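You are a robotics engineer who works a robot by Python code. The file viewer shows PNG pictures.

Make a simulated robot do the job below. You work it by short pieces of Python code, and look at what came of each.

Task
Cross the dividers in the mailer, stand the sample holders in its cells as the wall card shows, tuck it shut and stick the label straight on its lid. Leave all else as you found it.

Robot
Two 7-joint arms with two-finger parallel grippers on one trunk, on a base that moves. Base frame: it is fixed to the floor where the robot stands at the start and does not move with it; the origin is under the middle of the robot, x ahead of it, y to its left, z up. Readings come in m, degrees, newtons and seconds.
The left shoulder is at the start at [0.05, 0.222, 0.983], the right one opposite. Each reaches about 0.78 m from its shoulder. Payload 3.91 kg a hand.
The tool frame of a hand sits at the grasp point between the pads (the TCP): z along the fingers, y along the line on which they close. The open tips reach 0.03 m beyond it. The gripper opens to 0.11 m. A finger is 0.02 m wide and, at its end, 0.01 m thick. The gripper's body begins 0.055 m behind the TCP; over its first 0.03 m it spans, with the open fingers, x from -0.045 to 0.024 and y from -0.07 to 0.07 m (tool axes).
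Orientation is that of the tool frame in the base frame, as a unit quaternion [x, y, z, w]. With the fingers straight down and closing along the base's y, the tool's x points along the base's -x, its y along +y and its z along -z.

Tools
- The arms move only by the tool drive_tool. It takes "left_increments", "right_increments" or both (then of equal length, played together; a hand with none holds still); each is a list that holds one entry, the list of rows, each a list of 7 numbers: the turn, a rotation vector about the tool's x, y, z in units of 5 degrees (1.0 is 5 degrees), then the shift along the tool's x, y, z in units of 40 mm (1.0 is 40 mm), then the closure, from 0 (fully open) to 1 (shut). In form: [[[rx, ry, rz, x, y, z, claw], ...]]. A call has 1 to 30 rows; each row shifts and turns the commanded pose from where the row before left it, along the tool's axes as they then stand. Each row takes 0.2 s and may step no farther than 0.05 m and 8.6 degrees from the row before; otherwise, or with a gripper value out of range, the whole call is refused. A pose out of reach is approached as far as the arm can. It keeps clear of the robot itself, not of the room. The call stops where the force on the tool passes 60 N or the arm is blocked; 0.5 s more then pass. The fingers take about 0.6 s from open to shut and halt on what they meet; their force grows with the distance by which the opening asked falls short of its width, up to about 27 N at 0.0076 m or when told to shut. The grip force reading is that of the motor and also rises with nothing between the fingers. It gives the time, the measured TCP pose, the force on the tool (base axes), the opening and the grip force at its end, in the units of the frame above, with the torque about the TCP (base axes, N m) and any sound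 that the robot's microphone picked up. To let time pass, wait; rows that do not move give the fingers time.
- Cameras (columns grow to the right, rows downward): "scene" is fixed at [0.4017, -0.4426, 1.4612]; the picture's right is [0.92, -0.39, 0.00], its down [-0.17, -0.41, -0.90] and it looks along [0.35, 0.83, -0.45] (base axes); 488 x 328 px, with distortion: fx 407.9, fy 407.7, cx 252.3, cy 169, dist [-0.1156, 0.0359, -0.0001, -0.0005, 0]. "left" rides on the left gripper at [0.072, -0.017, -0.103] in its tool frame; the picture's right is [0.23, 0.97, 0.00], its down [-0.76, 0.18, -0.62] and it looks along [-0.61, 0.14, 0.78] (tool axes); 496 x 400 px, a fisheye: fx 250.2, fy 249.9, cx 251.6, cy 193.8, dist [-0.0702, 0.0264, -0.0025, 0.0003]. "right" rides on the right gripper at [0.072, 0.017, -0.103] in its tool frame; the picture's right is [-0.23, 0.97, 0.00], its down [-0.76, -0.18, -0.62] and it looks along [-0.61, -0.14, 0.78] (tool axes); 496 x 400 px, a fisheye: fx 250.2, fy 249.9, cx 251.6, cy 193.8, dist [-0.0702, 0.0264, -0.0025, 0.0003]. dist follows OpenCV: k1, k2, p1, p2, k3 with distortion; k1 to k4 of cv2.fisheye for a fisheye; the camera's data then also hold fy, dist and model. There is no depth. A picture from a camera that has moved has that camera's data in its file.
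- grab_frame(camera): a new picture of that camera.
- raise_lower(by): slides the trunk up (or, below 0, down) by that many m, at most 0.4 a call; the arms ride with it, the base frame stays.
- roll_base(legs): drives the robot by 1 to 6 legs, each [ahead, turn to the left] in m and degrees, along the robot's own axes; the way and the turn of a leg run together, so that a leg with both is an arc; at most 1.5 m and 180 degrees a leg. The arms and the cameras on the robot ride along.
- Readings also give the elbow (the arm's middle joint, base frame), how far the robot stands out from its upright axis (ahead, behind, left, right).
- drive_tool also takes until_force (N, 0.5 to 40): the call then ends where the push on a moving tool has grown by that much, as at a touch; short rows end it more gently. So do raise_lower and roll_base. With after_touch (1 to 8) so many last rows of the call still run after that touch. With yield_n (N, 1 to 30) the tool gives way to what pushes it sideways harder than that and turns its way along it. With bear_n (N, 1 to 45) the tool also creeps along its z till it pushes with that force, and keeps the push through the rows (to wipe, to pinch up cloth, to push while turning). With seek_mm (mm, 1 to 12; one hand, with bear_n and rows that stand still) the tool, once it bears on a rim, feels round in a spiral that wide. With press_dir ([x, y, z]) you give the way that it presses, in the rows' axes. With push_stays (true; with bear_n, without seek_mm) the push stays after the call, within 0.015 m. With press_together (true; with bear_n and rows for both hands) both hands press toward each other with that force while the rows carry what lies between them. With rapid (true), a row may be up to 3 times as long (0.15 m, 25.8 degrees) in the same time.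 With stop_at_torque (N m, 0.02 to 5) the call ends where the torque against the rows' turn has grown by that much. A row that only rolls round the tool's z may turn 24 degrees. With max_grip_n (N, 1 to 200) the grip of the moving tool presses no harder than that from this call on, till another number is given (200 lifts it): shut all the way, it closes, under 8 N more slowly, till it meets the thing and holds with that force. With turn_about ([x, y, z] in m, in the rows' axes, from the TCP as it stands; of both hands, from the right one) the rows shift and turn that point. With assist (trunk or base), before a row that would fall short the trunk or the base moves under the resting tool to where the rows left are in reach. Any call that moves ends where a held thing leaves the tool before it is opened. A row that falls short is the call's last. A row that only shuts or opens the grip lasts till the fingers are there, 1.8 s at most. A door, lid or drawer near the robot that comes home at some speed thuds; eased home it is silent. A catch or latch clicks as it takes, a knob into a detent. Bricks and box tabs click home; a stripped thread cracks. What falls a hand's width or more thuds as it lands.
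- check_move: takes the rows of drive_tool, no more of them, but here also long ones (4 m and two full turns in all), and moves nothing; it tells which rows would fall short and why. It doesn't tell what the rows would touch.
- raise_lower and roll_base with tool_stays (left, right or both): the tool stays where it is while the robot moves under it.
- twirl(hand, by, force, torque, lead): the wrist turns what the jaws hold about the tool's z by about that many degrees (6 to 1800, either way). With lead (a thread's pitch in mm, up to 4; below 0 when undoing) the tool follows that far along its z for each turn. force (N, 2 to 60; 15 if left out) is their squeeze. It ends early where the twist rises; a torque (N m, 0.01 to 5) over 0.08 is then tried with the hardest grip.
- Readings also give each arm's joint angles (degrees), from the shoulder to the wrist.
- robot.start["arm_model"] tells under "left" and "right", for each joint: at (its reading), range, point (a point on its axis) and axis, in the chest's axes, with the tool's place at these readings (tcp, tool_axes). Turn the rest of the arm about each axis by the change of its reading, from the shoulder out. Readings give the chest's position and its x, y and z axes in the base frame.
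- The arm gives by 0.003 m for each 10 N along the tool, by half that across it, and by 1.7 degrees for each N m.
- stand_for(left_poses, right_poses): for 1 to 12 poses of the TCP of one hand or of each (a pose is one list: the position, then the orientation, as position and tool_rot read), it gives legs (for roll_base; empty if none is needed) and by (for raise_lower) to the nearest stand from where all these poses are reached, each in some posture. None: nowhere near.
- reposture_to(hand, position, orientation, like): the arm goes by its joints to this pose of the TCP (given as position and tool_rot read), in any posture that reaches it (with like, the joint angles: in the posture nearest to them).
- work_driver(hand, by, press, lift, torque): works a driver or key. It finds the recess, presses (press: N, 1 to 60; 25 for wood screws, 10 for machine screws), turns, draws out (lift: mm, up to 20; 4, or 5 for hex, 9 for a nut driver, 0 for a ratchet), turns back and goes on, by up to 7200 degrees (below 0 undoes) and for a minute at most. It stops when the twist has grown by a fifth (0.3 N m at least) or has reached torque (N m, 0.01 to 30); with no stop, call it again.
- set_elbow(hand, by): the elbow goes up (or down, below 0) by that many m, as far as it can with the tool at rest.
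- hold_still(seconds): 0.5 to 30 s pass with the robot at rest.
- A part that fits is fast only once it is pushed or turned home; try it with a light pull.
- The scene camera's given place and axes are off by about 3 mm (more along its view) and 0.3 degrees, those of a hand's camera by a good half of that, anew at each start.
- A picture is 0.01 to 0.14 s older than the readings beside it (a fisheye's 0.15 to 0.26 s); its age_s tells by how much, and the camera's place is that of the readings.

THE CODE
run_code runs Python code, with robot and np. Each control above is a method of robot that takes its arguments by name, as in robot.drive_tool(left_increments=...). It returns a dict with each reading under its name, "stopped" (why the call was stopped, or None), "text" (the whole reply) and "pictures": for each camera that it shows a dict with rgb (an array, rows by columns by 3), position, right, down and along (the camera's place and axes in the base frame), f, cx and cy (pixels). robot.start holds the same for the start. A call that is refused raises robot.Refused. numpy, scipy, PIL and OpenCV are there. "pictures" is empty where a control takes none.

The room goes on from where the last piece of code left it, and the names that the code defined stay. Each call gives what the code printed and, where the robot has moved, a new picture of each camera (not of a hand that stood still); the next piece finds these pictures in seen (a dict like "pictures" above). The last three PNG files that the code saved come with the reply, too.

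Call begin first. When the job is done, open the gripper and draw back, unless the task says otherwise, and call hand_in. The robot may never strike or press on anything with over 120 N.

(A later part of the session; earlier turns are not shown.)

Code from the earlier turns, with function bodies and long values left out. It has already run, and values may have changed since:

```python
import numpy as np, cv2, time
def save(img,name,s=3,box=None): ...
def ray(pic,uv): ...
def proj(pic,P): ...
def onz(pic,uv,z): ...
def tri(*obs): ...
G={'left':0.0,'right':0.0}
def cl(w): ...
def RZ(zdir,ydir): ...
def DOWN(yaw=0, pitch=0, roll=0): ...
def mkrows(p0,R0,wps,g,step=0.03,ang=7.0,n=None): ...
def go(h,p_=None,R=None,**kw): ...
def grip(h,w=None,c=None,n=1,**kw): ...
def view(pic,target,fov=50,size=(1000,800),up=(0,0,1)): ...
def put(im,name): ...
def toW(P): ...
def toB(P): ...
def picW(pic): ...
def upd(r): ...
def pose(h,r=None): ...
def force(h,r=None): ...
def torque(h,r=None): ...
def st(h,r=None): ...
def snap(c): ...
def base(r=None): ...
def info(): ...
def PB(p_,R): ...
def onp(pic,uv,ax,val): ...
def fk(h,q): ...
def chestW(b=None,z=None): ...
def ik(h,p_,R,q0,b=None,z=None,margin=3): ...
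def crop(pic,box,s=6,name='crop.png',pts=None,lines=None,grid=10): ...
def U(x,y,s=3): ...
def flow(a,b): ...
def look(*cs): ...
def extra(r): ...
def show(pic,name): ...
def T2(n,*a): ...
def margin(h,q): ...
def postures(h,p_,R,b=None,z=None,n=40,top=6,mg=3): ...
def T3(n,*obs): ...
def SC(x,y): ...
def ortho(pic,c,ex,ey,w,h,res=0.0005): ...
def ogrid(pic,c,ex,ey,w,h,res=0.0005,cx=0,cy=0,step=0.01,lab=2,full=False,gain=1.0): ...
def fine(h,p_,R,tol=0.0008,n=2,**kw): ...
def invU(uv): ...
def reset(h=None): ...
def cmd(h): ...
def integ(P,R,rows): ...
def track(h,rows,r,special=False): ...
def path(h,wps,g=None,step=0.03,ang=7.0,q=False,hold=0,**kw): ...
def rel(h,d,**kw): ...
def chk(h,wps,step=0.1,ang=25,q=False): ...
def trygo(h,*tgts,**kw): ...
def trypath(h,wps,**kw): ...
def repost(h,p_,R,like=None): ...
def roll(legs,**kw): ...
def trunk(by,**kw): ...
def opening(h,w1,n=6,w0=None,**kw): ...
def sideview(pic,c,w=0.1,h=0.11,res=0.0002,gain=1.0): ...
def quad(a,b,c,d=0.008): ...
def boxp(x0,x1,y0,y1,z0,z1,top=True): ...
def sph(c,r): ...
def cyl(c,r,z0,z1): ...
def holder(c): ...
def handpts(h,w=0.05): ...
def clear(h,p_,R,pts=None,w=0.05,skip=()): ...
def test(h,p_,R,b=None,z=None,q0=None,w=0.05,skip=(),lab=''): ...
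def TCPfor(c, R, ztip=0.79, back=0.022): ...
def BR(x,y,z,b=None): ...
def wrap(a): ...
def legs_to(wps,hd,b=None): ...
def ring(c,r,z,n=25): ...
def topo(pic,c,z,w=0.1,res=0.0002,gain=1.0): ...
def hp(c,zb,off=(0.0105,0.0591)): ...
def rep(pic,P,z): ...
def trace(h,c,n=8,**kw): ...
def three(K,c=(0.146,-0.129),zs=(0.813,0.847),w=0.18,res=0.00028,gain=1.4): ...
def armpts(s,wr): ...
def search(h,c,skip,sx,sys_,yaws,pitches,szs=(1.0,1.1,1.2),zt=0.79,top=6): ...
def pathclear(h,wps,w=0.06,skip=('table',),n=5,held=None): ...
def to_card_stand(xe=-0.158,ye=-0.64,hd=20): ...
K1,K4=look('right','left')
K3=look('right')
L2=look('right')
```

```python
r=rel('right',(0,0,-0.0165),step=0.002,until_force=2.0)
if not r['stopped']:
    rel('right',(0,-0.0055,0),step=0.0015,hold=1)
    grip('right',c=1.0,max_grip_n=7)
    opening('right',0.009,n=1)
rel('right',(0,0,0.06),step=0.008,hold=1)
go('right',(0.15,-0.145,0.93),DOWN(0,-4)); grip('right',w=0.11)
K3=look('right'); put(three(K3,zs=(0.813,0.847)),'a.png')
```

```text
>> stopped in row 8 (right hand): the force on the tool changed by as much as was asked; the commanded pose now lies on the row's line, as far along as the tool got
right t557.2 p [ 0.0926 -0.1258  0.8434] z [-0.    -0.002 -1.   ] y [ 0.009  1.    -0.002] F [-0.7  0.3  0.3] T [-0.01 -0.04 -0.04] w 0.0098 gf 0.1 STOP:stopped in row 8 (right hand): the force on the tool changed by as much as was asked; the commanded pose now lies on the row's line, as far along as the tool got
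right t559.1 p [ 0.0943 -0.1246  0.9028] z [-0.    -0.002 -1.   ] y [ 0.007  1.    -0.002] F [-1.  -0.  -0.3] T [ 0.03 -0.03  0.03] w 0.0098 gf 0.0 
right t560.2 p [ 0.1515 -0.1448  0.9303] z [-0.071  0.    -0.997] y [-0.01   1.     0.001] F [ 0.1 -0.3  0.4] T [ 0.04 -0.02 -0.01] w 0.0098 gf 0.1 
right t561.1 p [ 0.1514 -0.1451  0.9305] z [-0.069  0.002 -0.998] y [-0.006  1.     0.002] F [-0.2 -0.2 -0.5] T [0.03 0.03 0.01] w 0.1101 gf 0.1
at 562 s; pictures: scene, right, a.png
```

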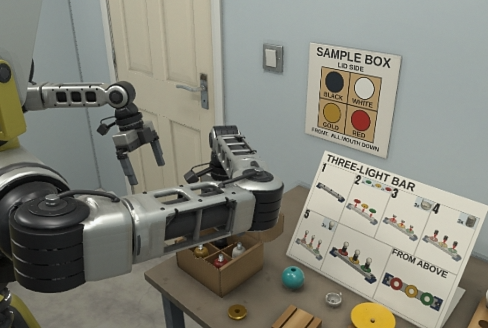

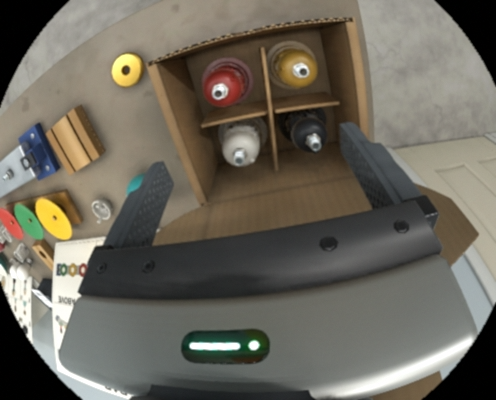

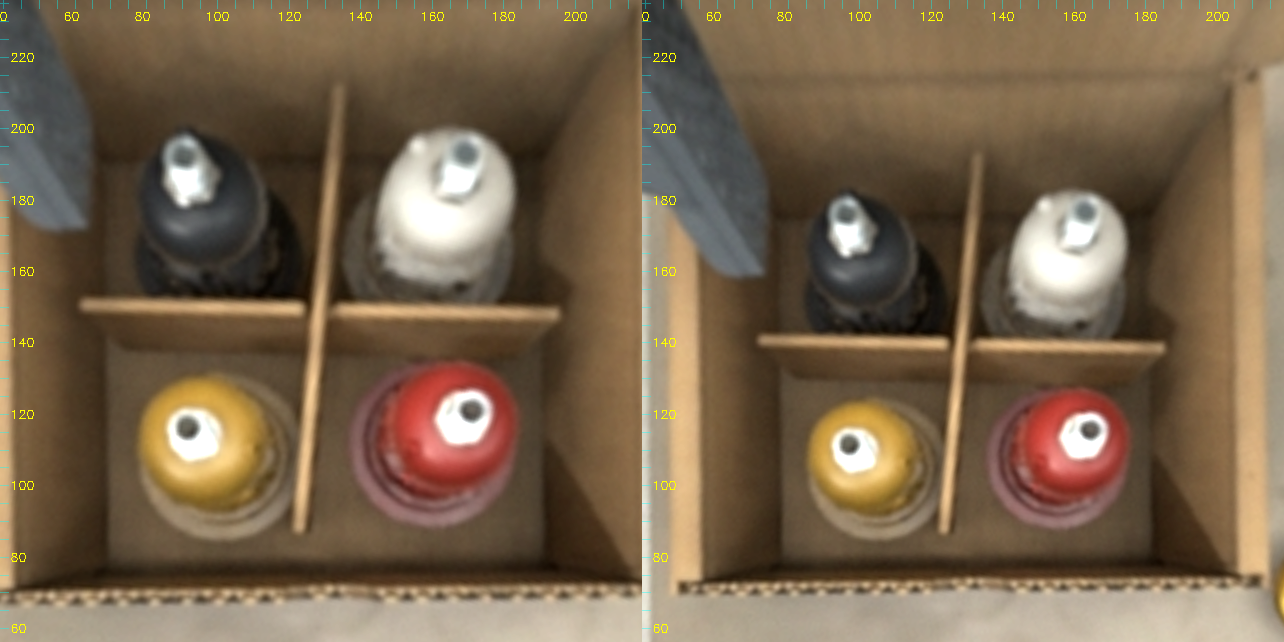

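```python
grip('right',w=0.0125)
go('right',(0.092,-0.1232,0.88),DOWN(0,0),hold=1)
go('right',(0.092,-0.1232,0.853),DOWN(0,0),step=0.008,hold=2)
r=rel('right',(0,0,-0.0155),step=0.002,until_force=2.0)
if not r['stopped']:
    rel('right',(0,-0.0062,0),step=0.0015,hold=1)
    grip('right',c=1.0,max_grip_n=7)
    opening('right',0.009,n=1)
rel('right',(0,0,0.06),step=0.008,hold=1)
go('right',(0.15,-0.145,0.93),DOWN(0,-4)); grip('right',w=0.11)
K3=look('right'); put(three(K3,zs=(0.813,0.847)),'a.png')
```

```text
right t565.8 p [ 0.1514 -0.1451  0.9305] z [-0.069  0.002 -0.998] y [-0.006  1.     0.002] F [-1.4  0.2  0.2] T [-0.01  0.   -0.02] w 0.0149 gf 0.0 
right t566.8 p [ 0.0898 -0.1247  0.8794] z [ 0.002 -0.002 -1.   ] y [-0.005  1.    -0.002] F [ 0.6 -0.5  0.8] T [ 0.05 -0.   -0.01] w 0.0122 gf 0.1 
right t568.1 p [ 0.091  -0.122   0.8523] z [-0.    -0.002 -1.   ] y [-0.005  1.    -0.002] F [-0.  -0.8 -0.1] T [0.01 0.02 0.02] w 0.0122 gf 0.1 
right t570.1 p [ 0.093  -0.1224  0.8379] z [-0.    -0.002 -1.   ] y [-0.005  1.    -0.002] F [ 0.2  1.  -1. ] T [-0.01 -0.03  0.02] w 0.0122 gf 0.0 
right t571.4 p [ 0.0926 -0.1284  0.8384] z [-0.    -0.002 -1.   ] y [-0.005  1.    -0.002] F [-0.3 -0.1 -0.5] T [ 0.02 -0.01 -0.01] w 0.0122 gf 0.0 
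right t572.9 p [ 0.0926 -0.1286  0.8385] z [-0.002 -0.002 -1.   ] y [ 0.003  1.    -0.002] F [0.2 0.  0.7] T [-0.04  0.01 -0.02] w 0.0024 gf 8.9 
right t573.9 p [ 0.0926 -0.1286  0.8385] z [-0.002 -0.002 -1.   ] y [ 0.003  1.    -0.002] F [-0.1 -0.3 -0.2] T [ 0.01 -0.    0.03] w 0.0116 gf 0.0 
right t576.4 p [ 0.0922 -0.1287  0.8983] z [ 0.  0. -1.] y [0.003 1.    0.   ] F [-0.  -0.5 -0.9] T [-0.01  0.    0.03] w 0.0117 gf 0.0 
right t577.9 p [ 0.1479 -0.1448  0.9303] z [-0.071  0.003 -0.997] y [0.    1.    0.003] F [ 0.3  0.4 -0.6] T [-0.01  0.02  0.  ] w 0.0118 gf 0.0 
right t578.9 p [ 0.1481 -0.1448  0.9305] z [-0.071  0.003 -0.997] y [0.    1.    0.003] F [-1.3 -0.2  0.2] T [ 0.01 -0.01  0.01] w 0.1096 gf 0.0
at 579 s; pictures: scene, a.png
```

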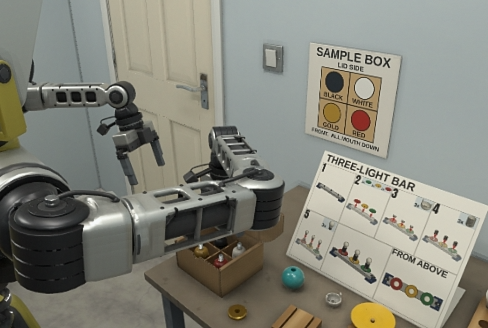

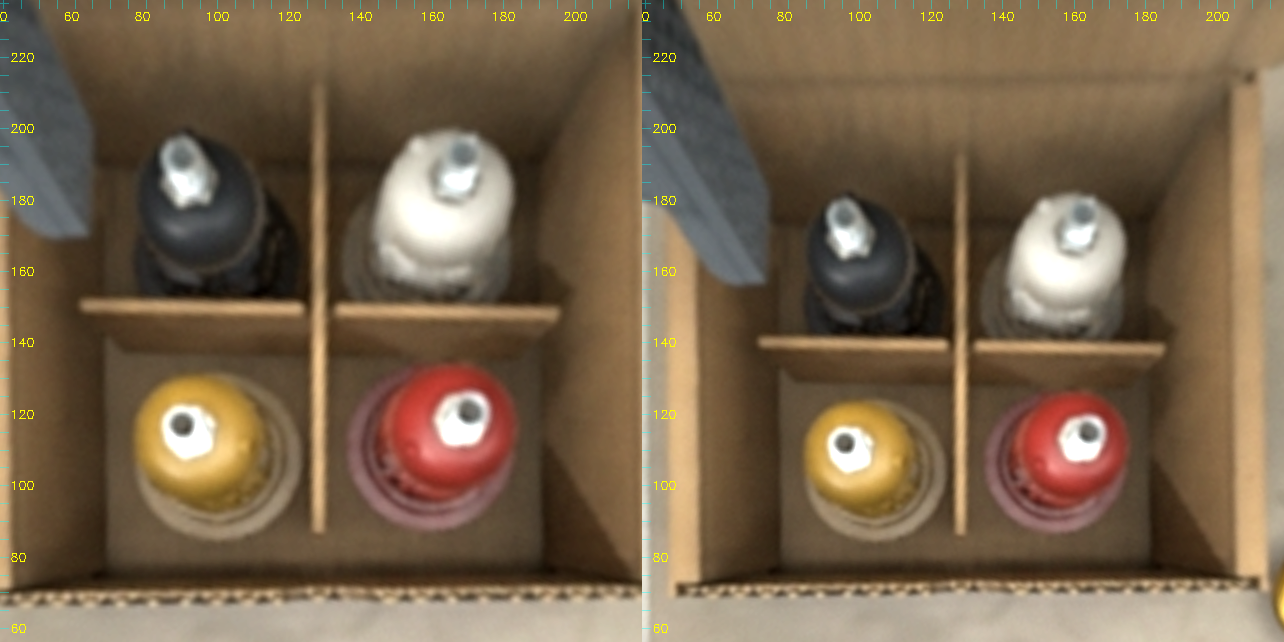

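```python
trypath('right',[((0.1,-0.145,0.96),DOWN(0,10)),((0.07,-0.145,0.97),DOWN(0,65))])
P1=look('right'); info()
put(ogrid(P1,(0.216,-0.13,0.945),(0,-1,0),(0,0,1),0.34,0.26,0.0003,0.13,0.945,step=0.005,lab=4,gain=1.3),'a.png'); show(P1,'b.png')
```

```text
right t582.1 p [ 0.0701 -0.144   0.9701] z [ 0.909  0.    -0.418] y [-0.  1.  0.] F [-0.7  0.7  0.2] T [-0.02  0.01 -0.01] w 0.1096 gf 0.0 
base [-0.3359 -0.1207 -0.6   ] chest z 1.1805 out [0.502, 0.293, 0.537, 0.341] trunk [-0.423, 0.059]
left t582.6 p [0.0984 0.0995 1.0014] z [ 0.095 -0.24  -0.966] y [0.939 0.344 0.007] F [-0.6 -0.8  0.5] T [ 0.02  0.02 -0.01] w 0.1101 gf 0.1 
    joints [90.0, 61.5, -89.2, 110.3, 95.4, -76.7, -21.1] elbow [-0.1235  0.3511  1.1787]
right t582.6 p [ 0.0703 -0.144   0.9698] z [ 0.908  0.001 -0.419] y [-0.001  1.     0.001] F [-0.5  0.1 -0.4] T [-0.02 -0.    0.  ] w 0.1096 gf 0.0 
    joints [84.5, 13.0, -114.9, 125.8, 12.4, -105.2, 117.9] elbow [ 0.0048 -0.3949  1.1424]
at 583 s; pictures: scene, right, a.png, b.png
```

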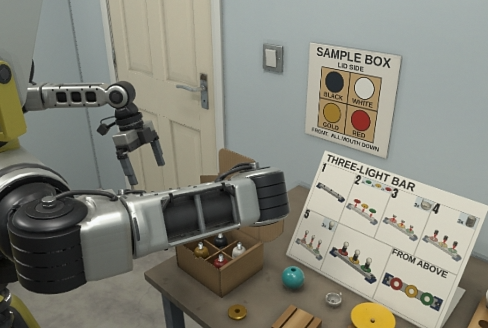

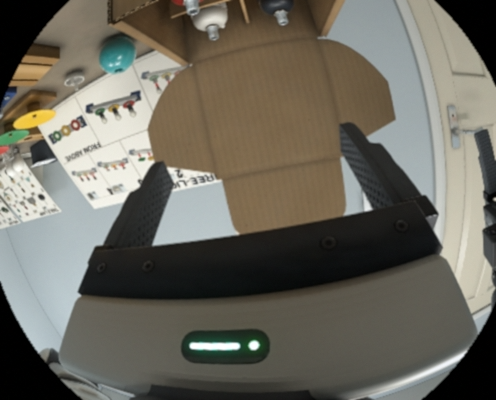

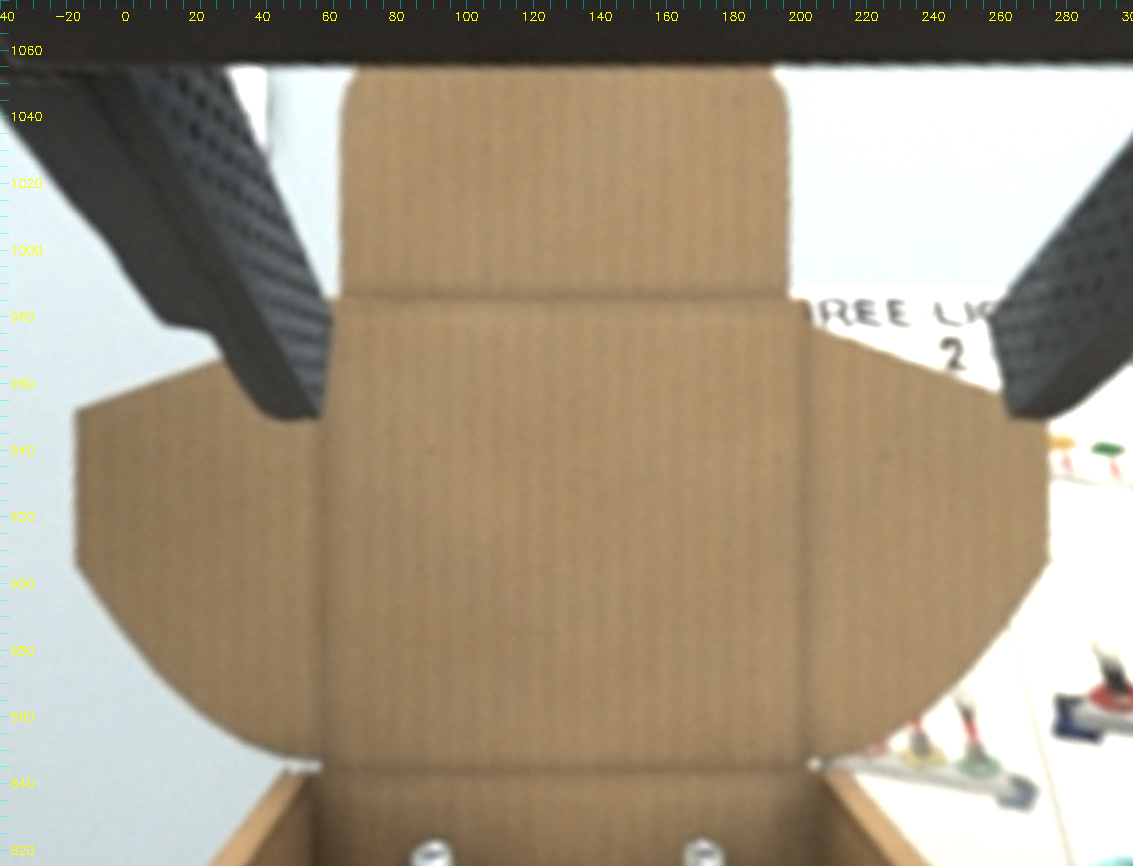

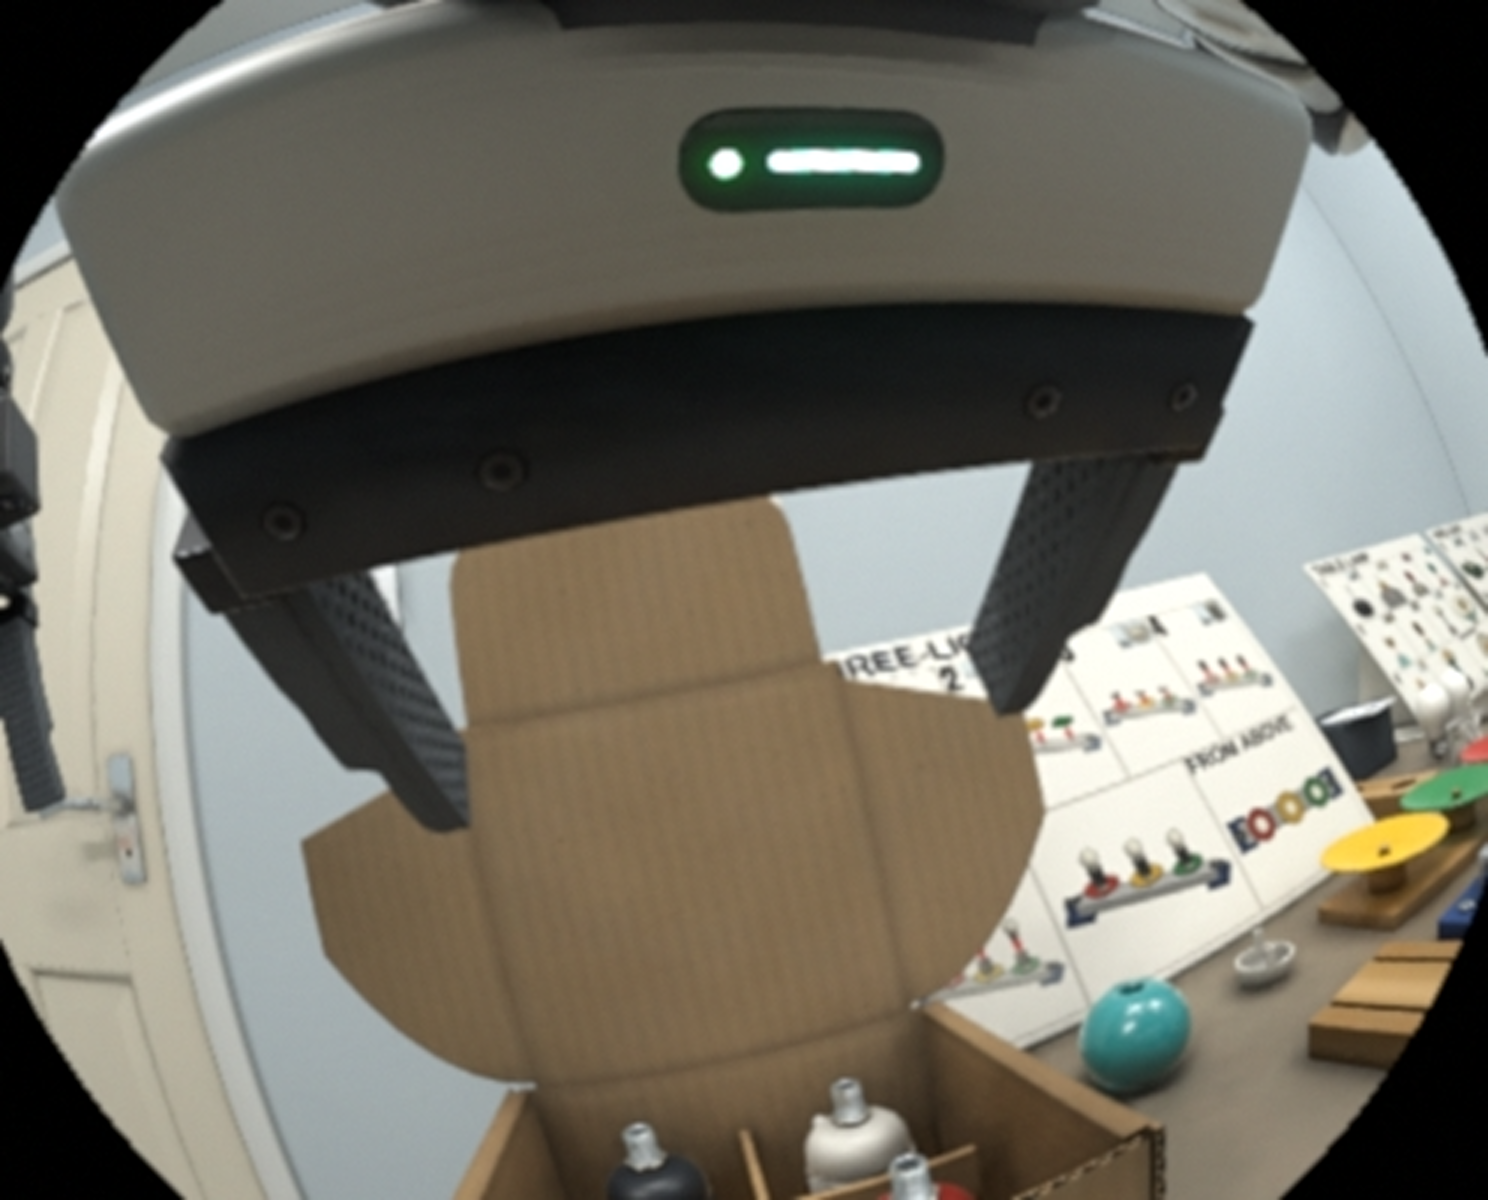

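```python
BX=dict(xl=0.2175,yL=-0.057,yR=-0.2015,zh=0.8455)
def wingpose(side,phi,s=0.05,z=0.935,pitch=40,out=0.0):
    sg=1 if side=='left' else -1; f=np.radians(phi)
    u=np.array([-np.sin(f),sg*np.cos(f),0]); R=DOWN(sg*(phi-90),pitch)
    tip=np.array([BX['xl'],BX['yL'] if sg>0 else BX['yR'],z])+u*s
    return tip-R.apply([0,0,0.03+out]),R
trypath('right',[((0.06,-0.2,1.02),DOWN(0,30)),((0.08,-0.38,1.05),DOWN(55,22))])
a=chk('left',[wingpose('left',0,out=0.05),wingpose('left',0)]+[wingpose('left',f) for f in range(20,141,20)],q=True)
trypath('left',[wingpose('left',0,out=0.06),wingpose('left',0,out=0.035)],g=cl(0.03))
Q1,Q2=look('left','right'); show(Q1,'a.png')
put(ogrid(Q1,(0.2,0.0,0.9525),(0,-1,0),(1,0,0),0.14,0.1,0.0002,0,0.2,step=0.005),'b.png')
```

```text
right t585.7 p [ 0.0799 -0.3787  1.0513] z [ 0.209  0.313 -0.926] y [-0.821  0.571  0.008] F [-0.5  0.1 -0.3] T [ 0.01 -0.01  0.  ] w 0.1096 gf 0.1 
left t587.4 p [0.2187 0.0341 0.9859] z [ 0.002 -0.639 -0.769] y [1.    0.001 0.002] F [ 0.5 -0.2 -0.4] T [0.   0.01 0.01] w 0.0855 gf 0.1
at 588 s; pictures: scene, right, left, a.png, b.png
```

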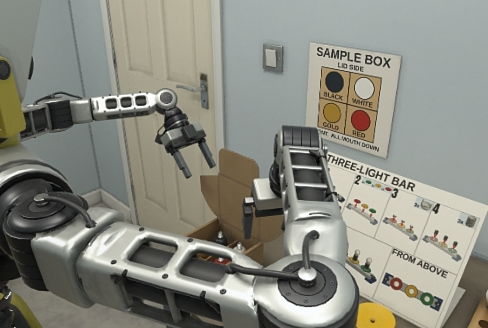

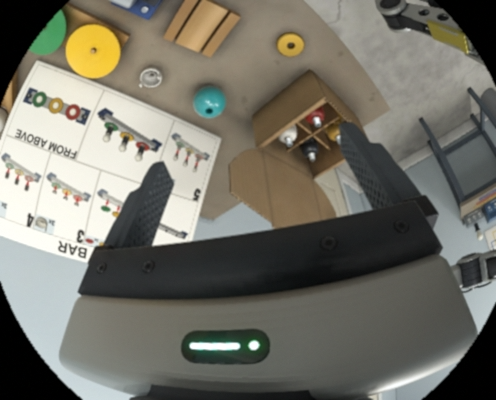

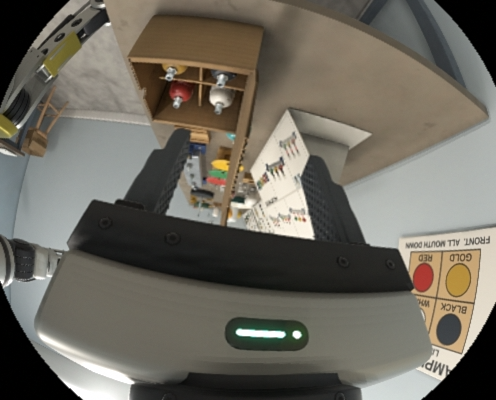

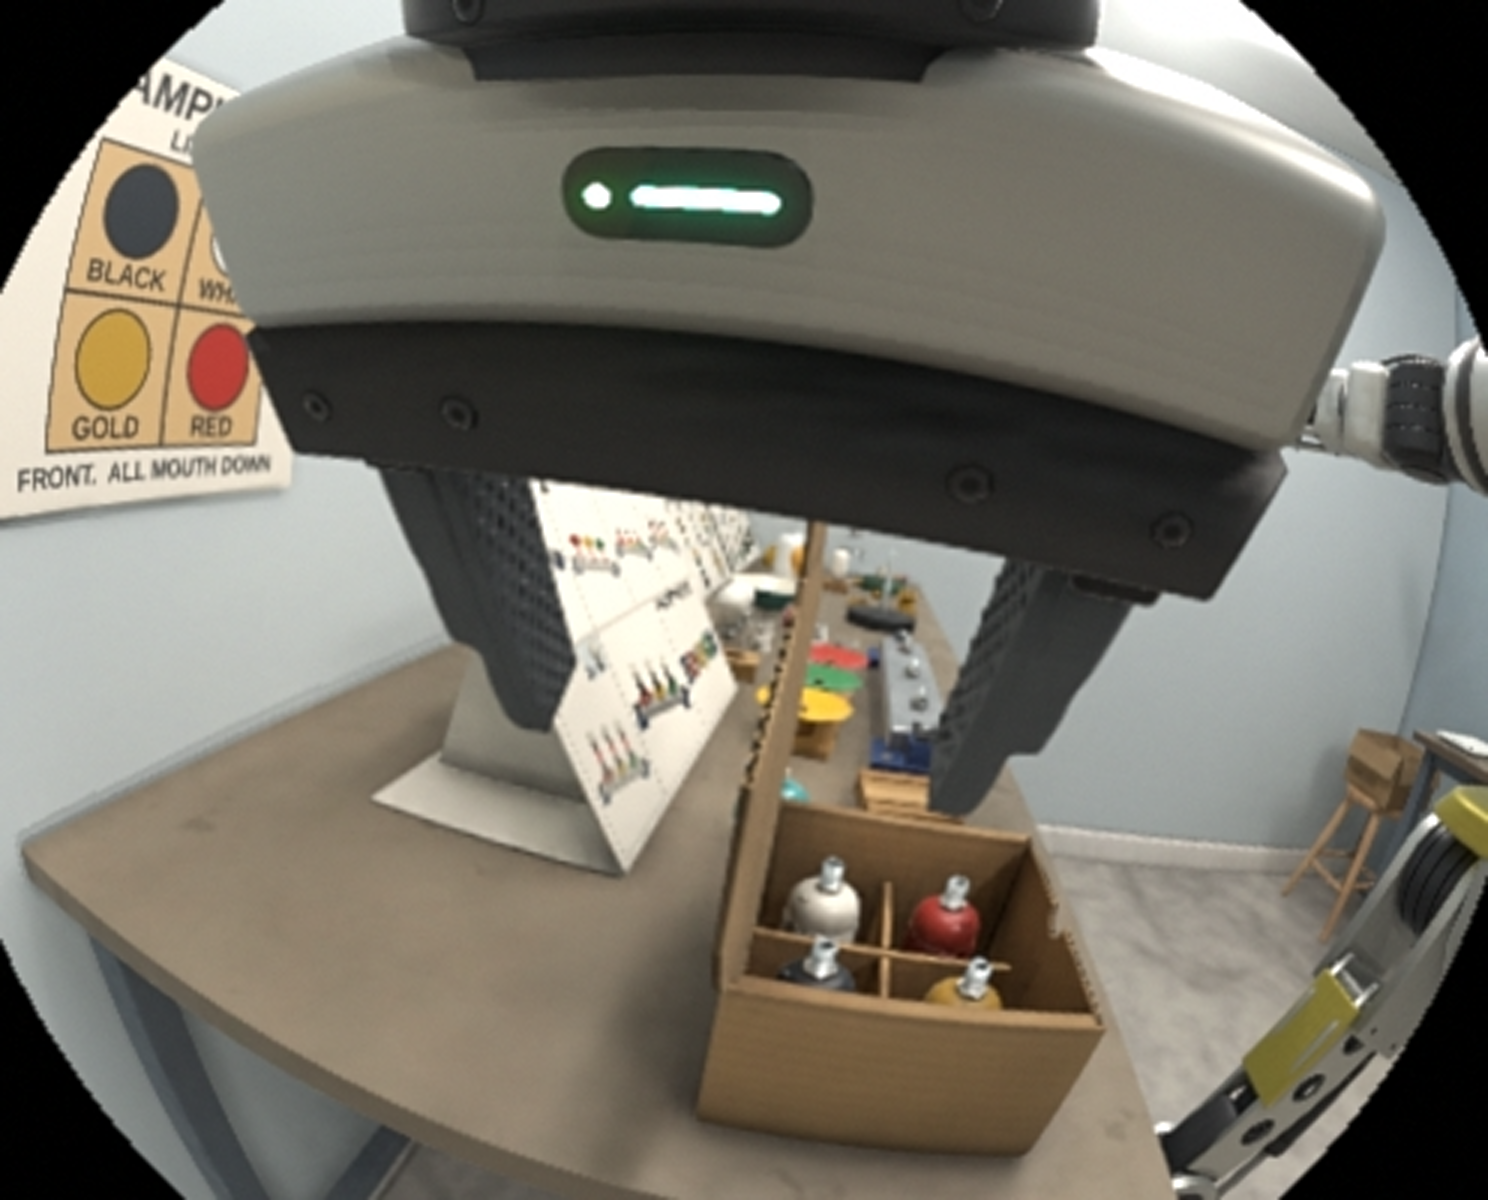

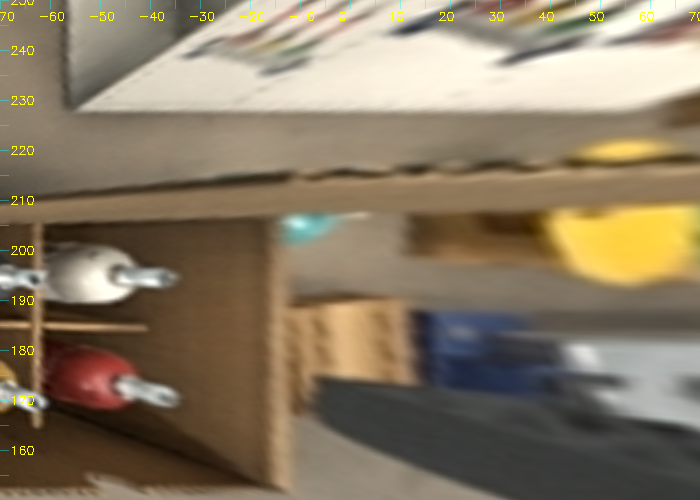

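```python
import inspect
print(BX, G)
info()
```

```text
{'xl': 0.2175, 'yL': -0.057, 'yR': -0.2015, 'zh': 0.8455} {'left': 0.7272727272727273, 'right': 0.0}
base [-0.3359 -0.1207 -0.6   ] chest z 1.1846 out [0.609, 0.293, 0.462, 0.563] trunk [-0.423, 0.059]
left t588.0 p [0.2185 0.0338 0.9863] z [ 0.001 -0.641 -0.767] y [1.    0.    0.001] F [ 0.3  0.3 -0.2] T [ 0.02  0.02 -0.03] w 0.077 gf 0.3 
    joints [77.3, 39.5, -77.9, 67.8, 116.0, -72.6, -68.1] elbow [-0.048   0.2698  1.1365]
right t588.0 p [ 0.0798 -0.3783  1.0511] z [ 0.213  0.31  -0.927] y [-0.819  0.573  0.004] F [ 0.8  0.3 -0.5] T [-0.02  0.01  0.01] w 0.1096 gf 0.1 
    joints [91.9, 72.1, -83.9, 116.3, 98.6, -75.3, -11.3] elbow [-0.1801 -0.6218  1.1878]
at 588 s; pictures: none, as the robot has not moved
```

```python
grip('left',w=0.03,max_grip_n=12)
L,Rr,Sc=look('left','right','scene')
show(L,'a.png'); show(Rr,'b.png'); save(Sc['rgb'],'c.png',2)
```

```text
left t591.0 p [0.2185 0.0338 0.9862] z [ 0.001 -0.641 -0.767] y [1.    0.    0.001] F [ 0.4 -0.3 -0.2] T [ 0.02  0.01 -0.01] w 0.0299 gf 0.1
at 592 s; pictures: scene, left, a.png, b.png, c.png
```

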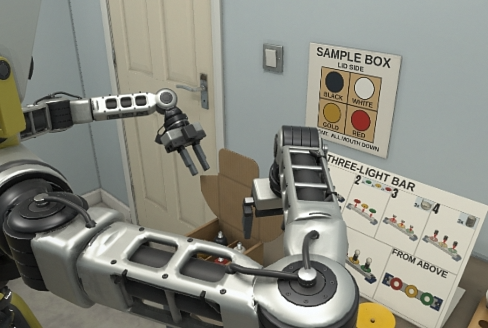

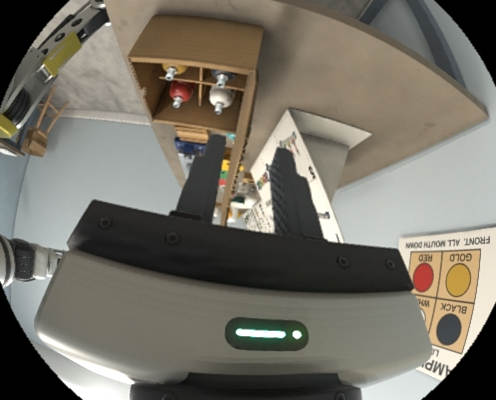

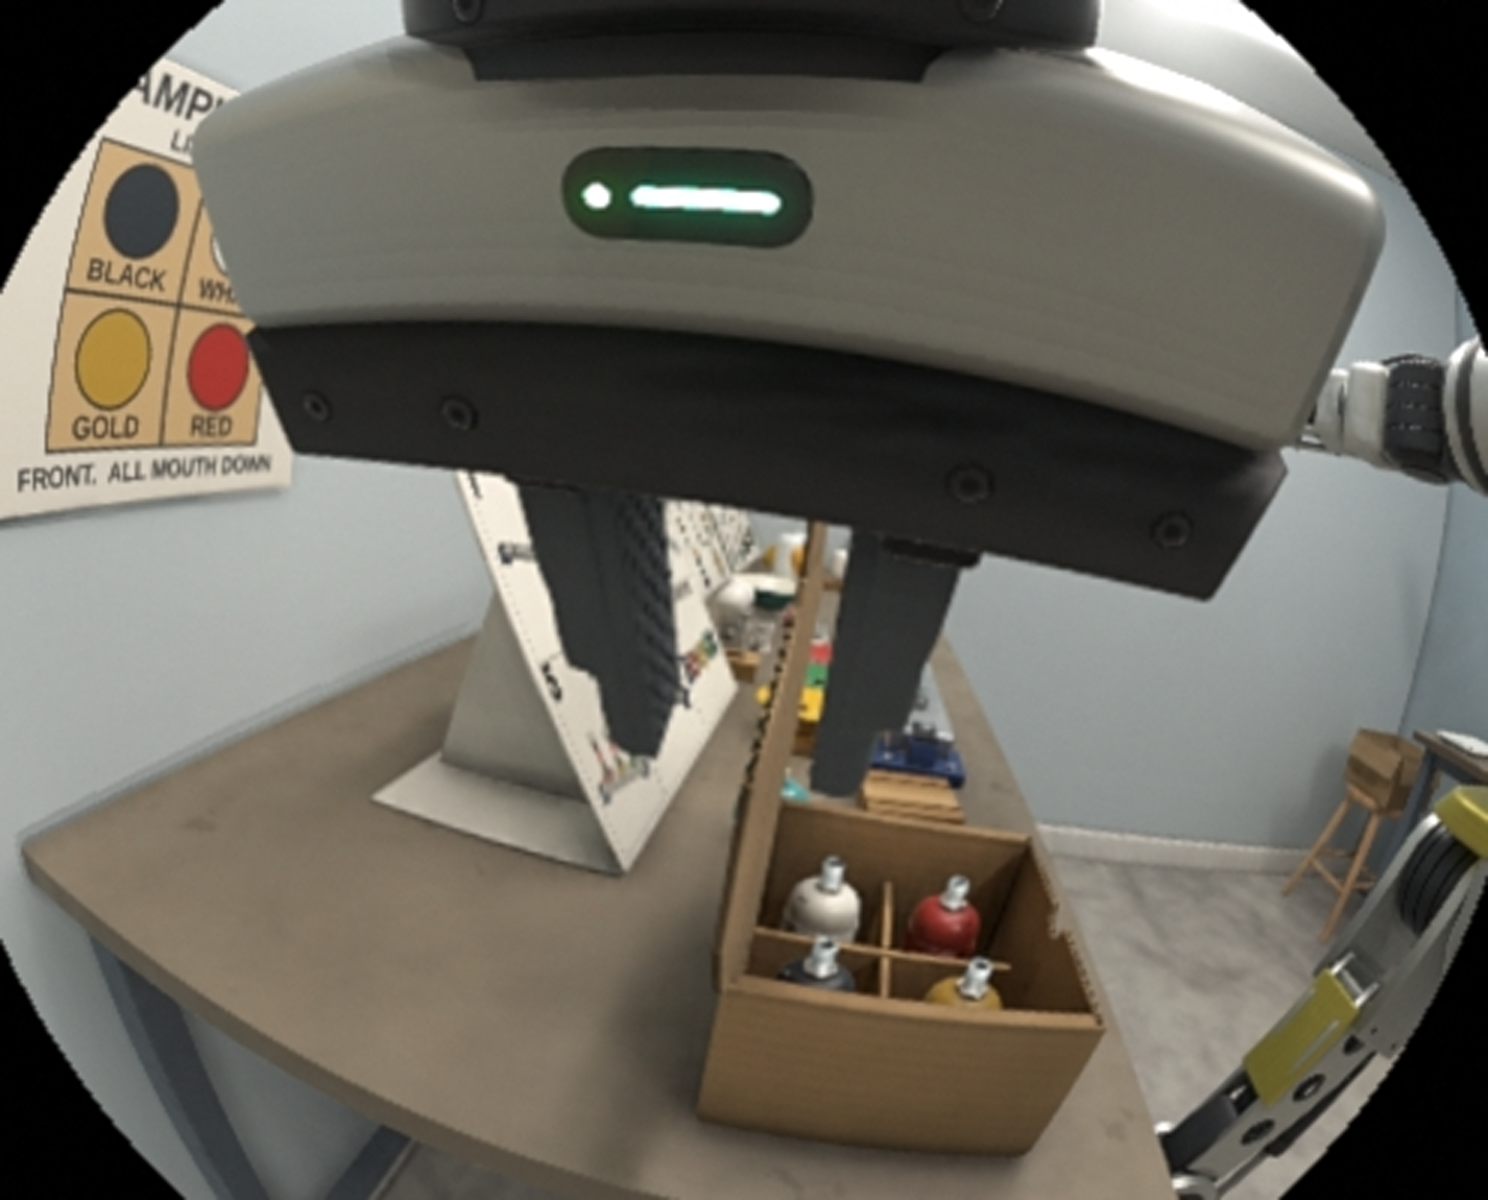

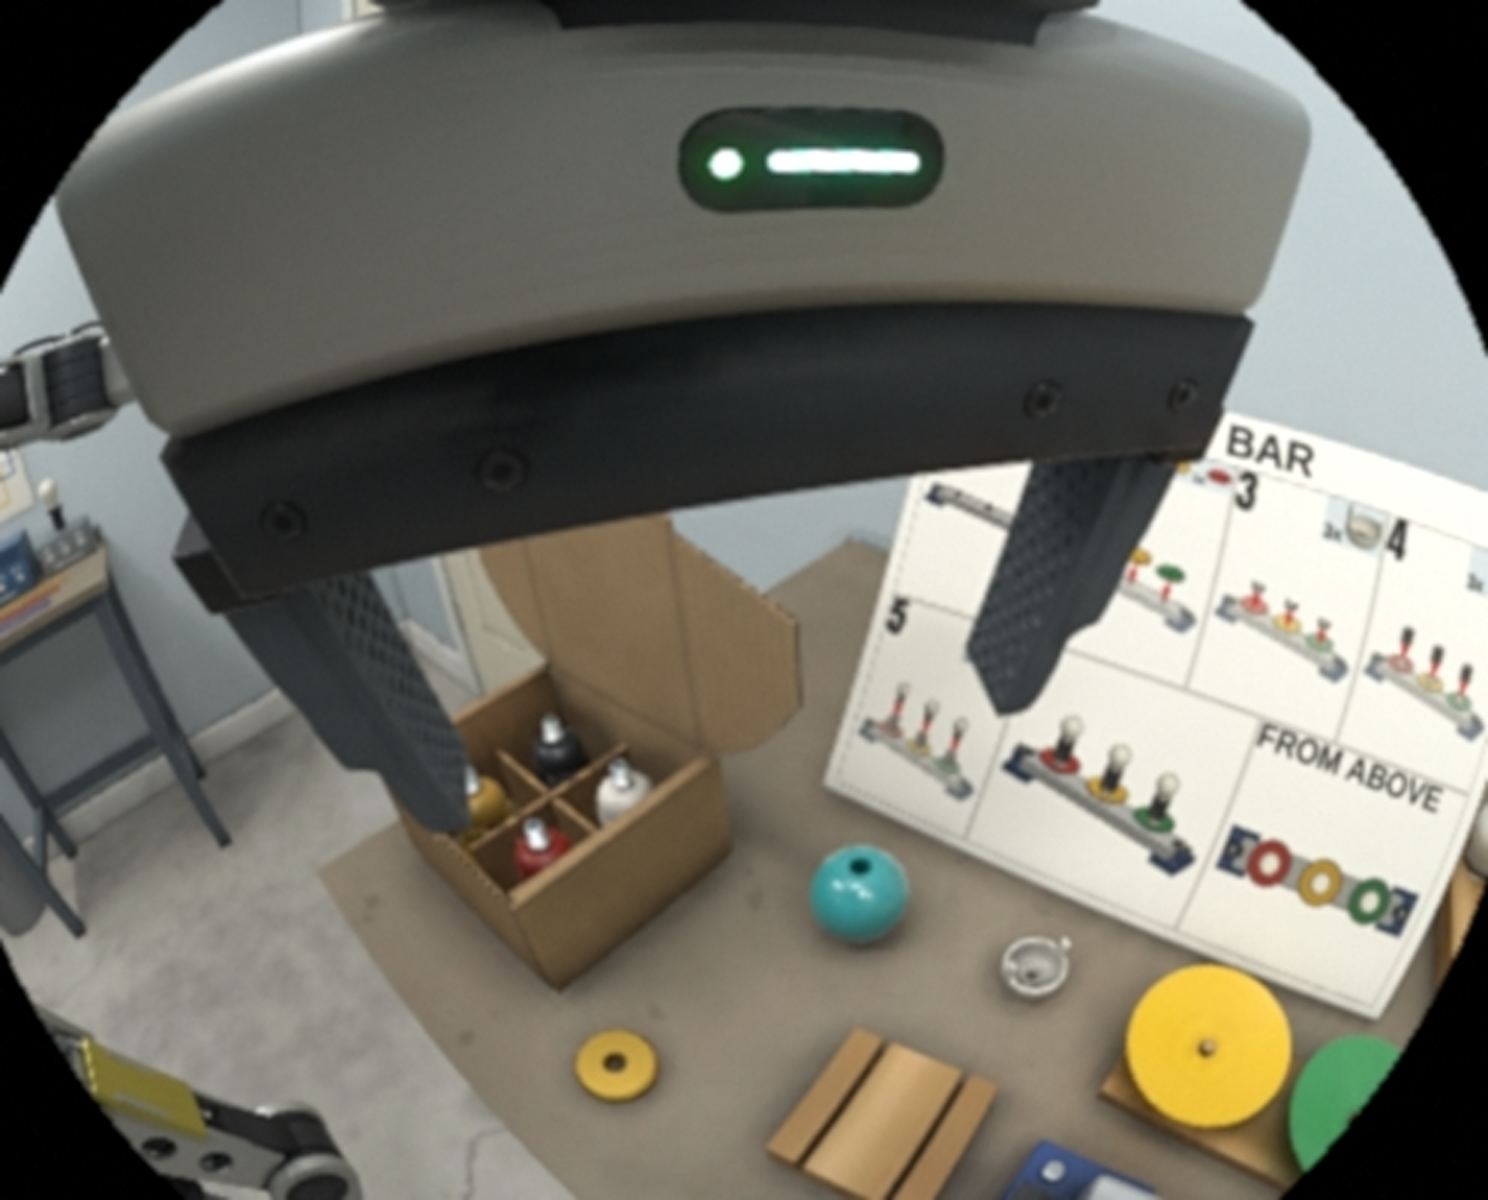

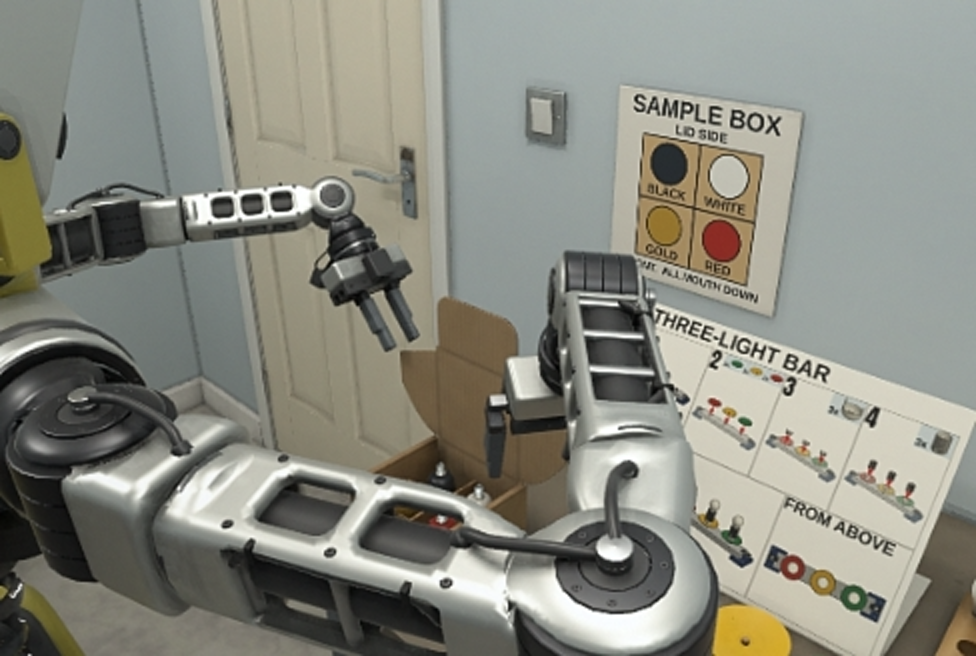

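```python
BX['xl']=0.2165
p,R=wingpose('left',0)
go('left',p,R,step=0.008,until_force=3)
L,Sc=look('left','scene')
show(L,'a.png'); save(Sc['rgb'][100:280,150:330],'c.png',6)
```

```text
left t593.5 p [0.2156 0.0116 0.9603] z [ 0.001 -0.641 -0.767] y [1.    0.    0.001] F [-0.1 -0.5 -0.3] T [ 0.03 -0.    0.02] w 0.0299 gf 0.1
at 594 s; pictures: scene, left, a.png, c.png
```

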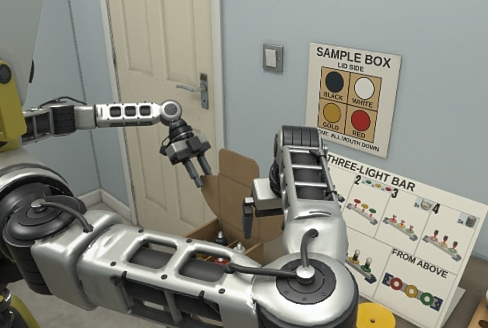

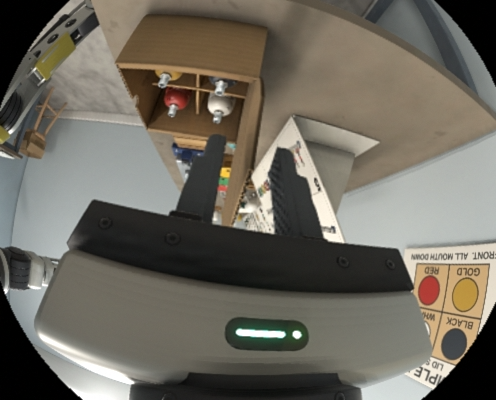

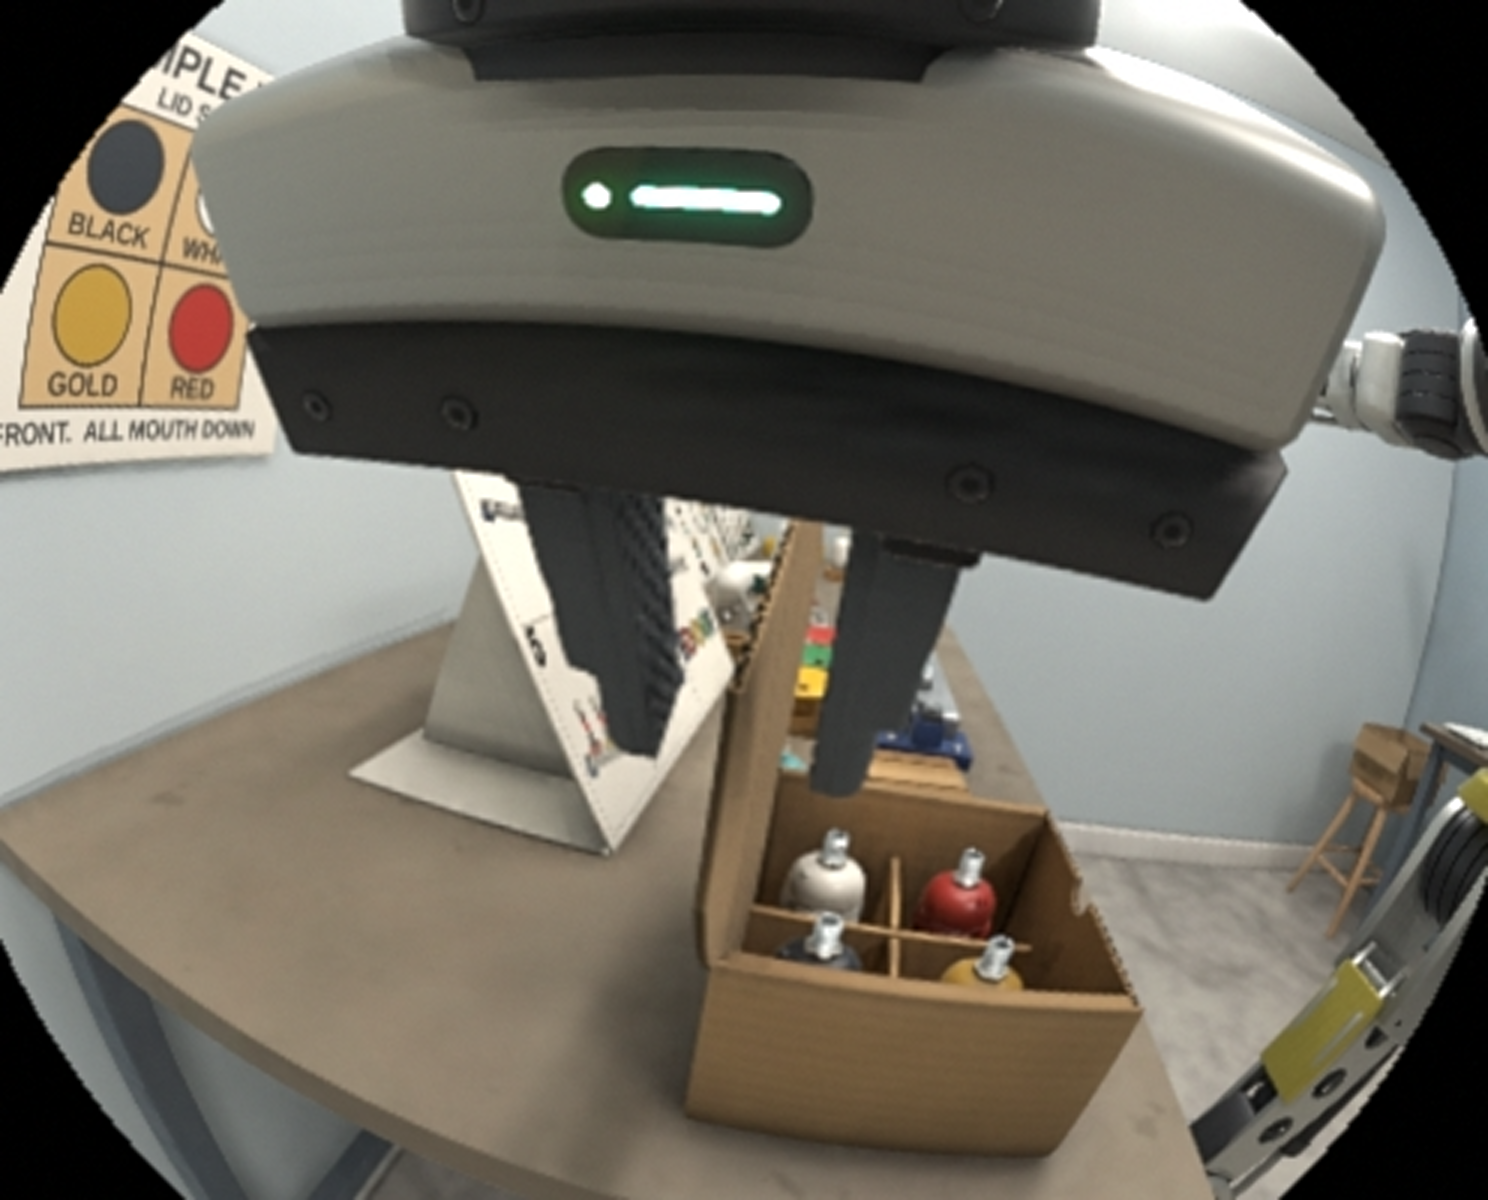

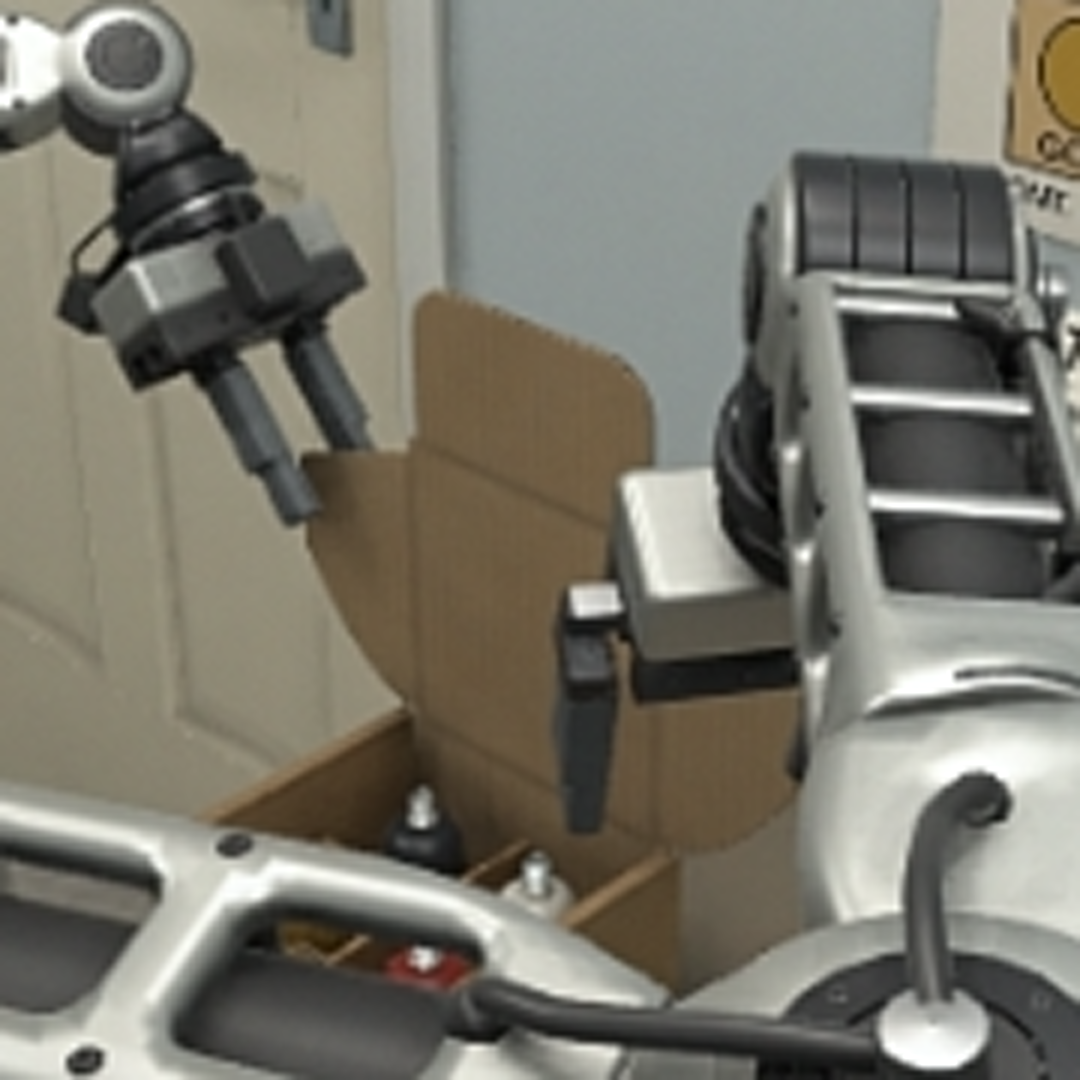

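```python
grip('left',w=0.012,max_grip_n=12)
grip('left',c=1.0,max_grip_n=6)
upd(robot.hold_still(seconds=1.0)); st('left')
for a0,a1 in ((0,15),(15,30),(30,45)):
    r=path('left',[wingpose('left',a) for a in np.linspace(a0,a1,4)[1:]],ang=5,hold=3)
    if r['stopped']: break
L,Rr,Sc=look('left','right','scene')
show(L,'a.png'); show(Rr,'b.png'); save(Sc['rgb'][100:280,150:330],'c.png',6)
```

```text
left t594.9 p [0.2156 0.0117 0.96  ] z [ 0.001 -0.641 -0.767] y [1.    0.    0.001] F [-0.  -0.1  0.6] T [-0.04  0.01 -0.04] w 0.0138 gf 0.2 
left t595.7 p [0.2157 0.0117 0.96  ] z [ 0.001 -0.641 -0.767] y [1.    0.    0.001] F [ 0.4  0.5 -0.6] T [ 0.01  0.01 -0.01] w 0.0023 gf 18.9 
left t596.7 p [0.2157 0.0118 0.96  ] z [ 0.003 -0.643 -0.766] y [1.    0.002 0.002] F [-0.   0.2  0. ] T [0.01 0.03 0.03] w 0.0025 gf 6.3 
left t598.0 p [0.1978 0.0098 0.9593] z [ 0.167 -0.622 -0.765] y [0.966 0.259 0.001] F [-0.4  0.6  1.2] T [-0.05 -0.02 -0.11] w 0.0026 gf 6.7 
left t599.5 p [0.1801 0.0033 0.9601] z [ 0.317 -0.561 -0.765] y [ 0.869  0.495 -0.003] F [-0.5  0.6 -0.2] T [ 0.04  0.02 -0.08] w 0.0026 gf 6.8 
left t601.0 p [ 0.1671 -0.0069  0.9584] z [ 0.46  -0.457 -0.761] y [0.708 0.706 0.005] F [-1.2  0.2  3.4] T [ 0.04 -0.04 -0.07] w 0.0026 gf 6.6
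at 602 s; pictures: scene, left, a.png, b.png, c.png
```

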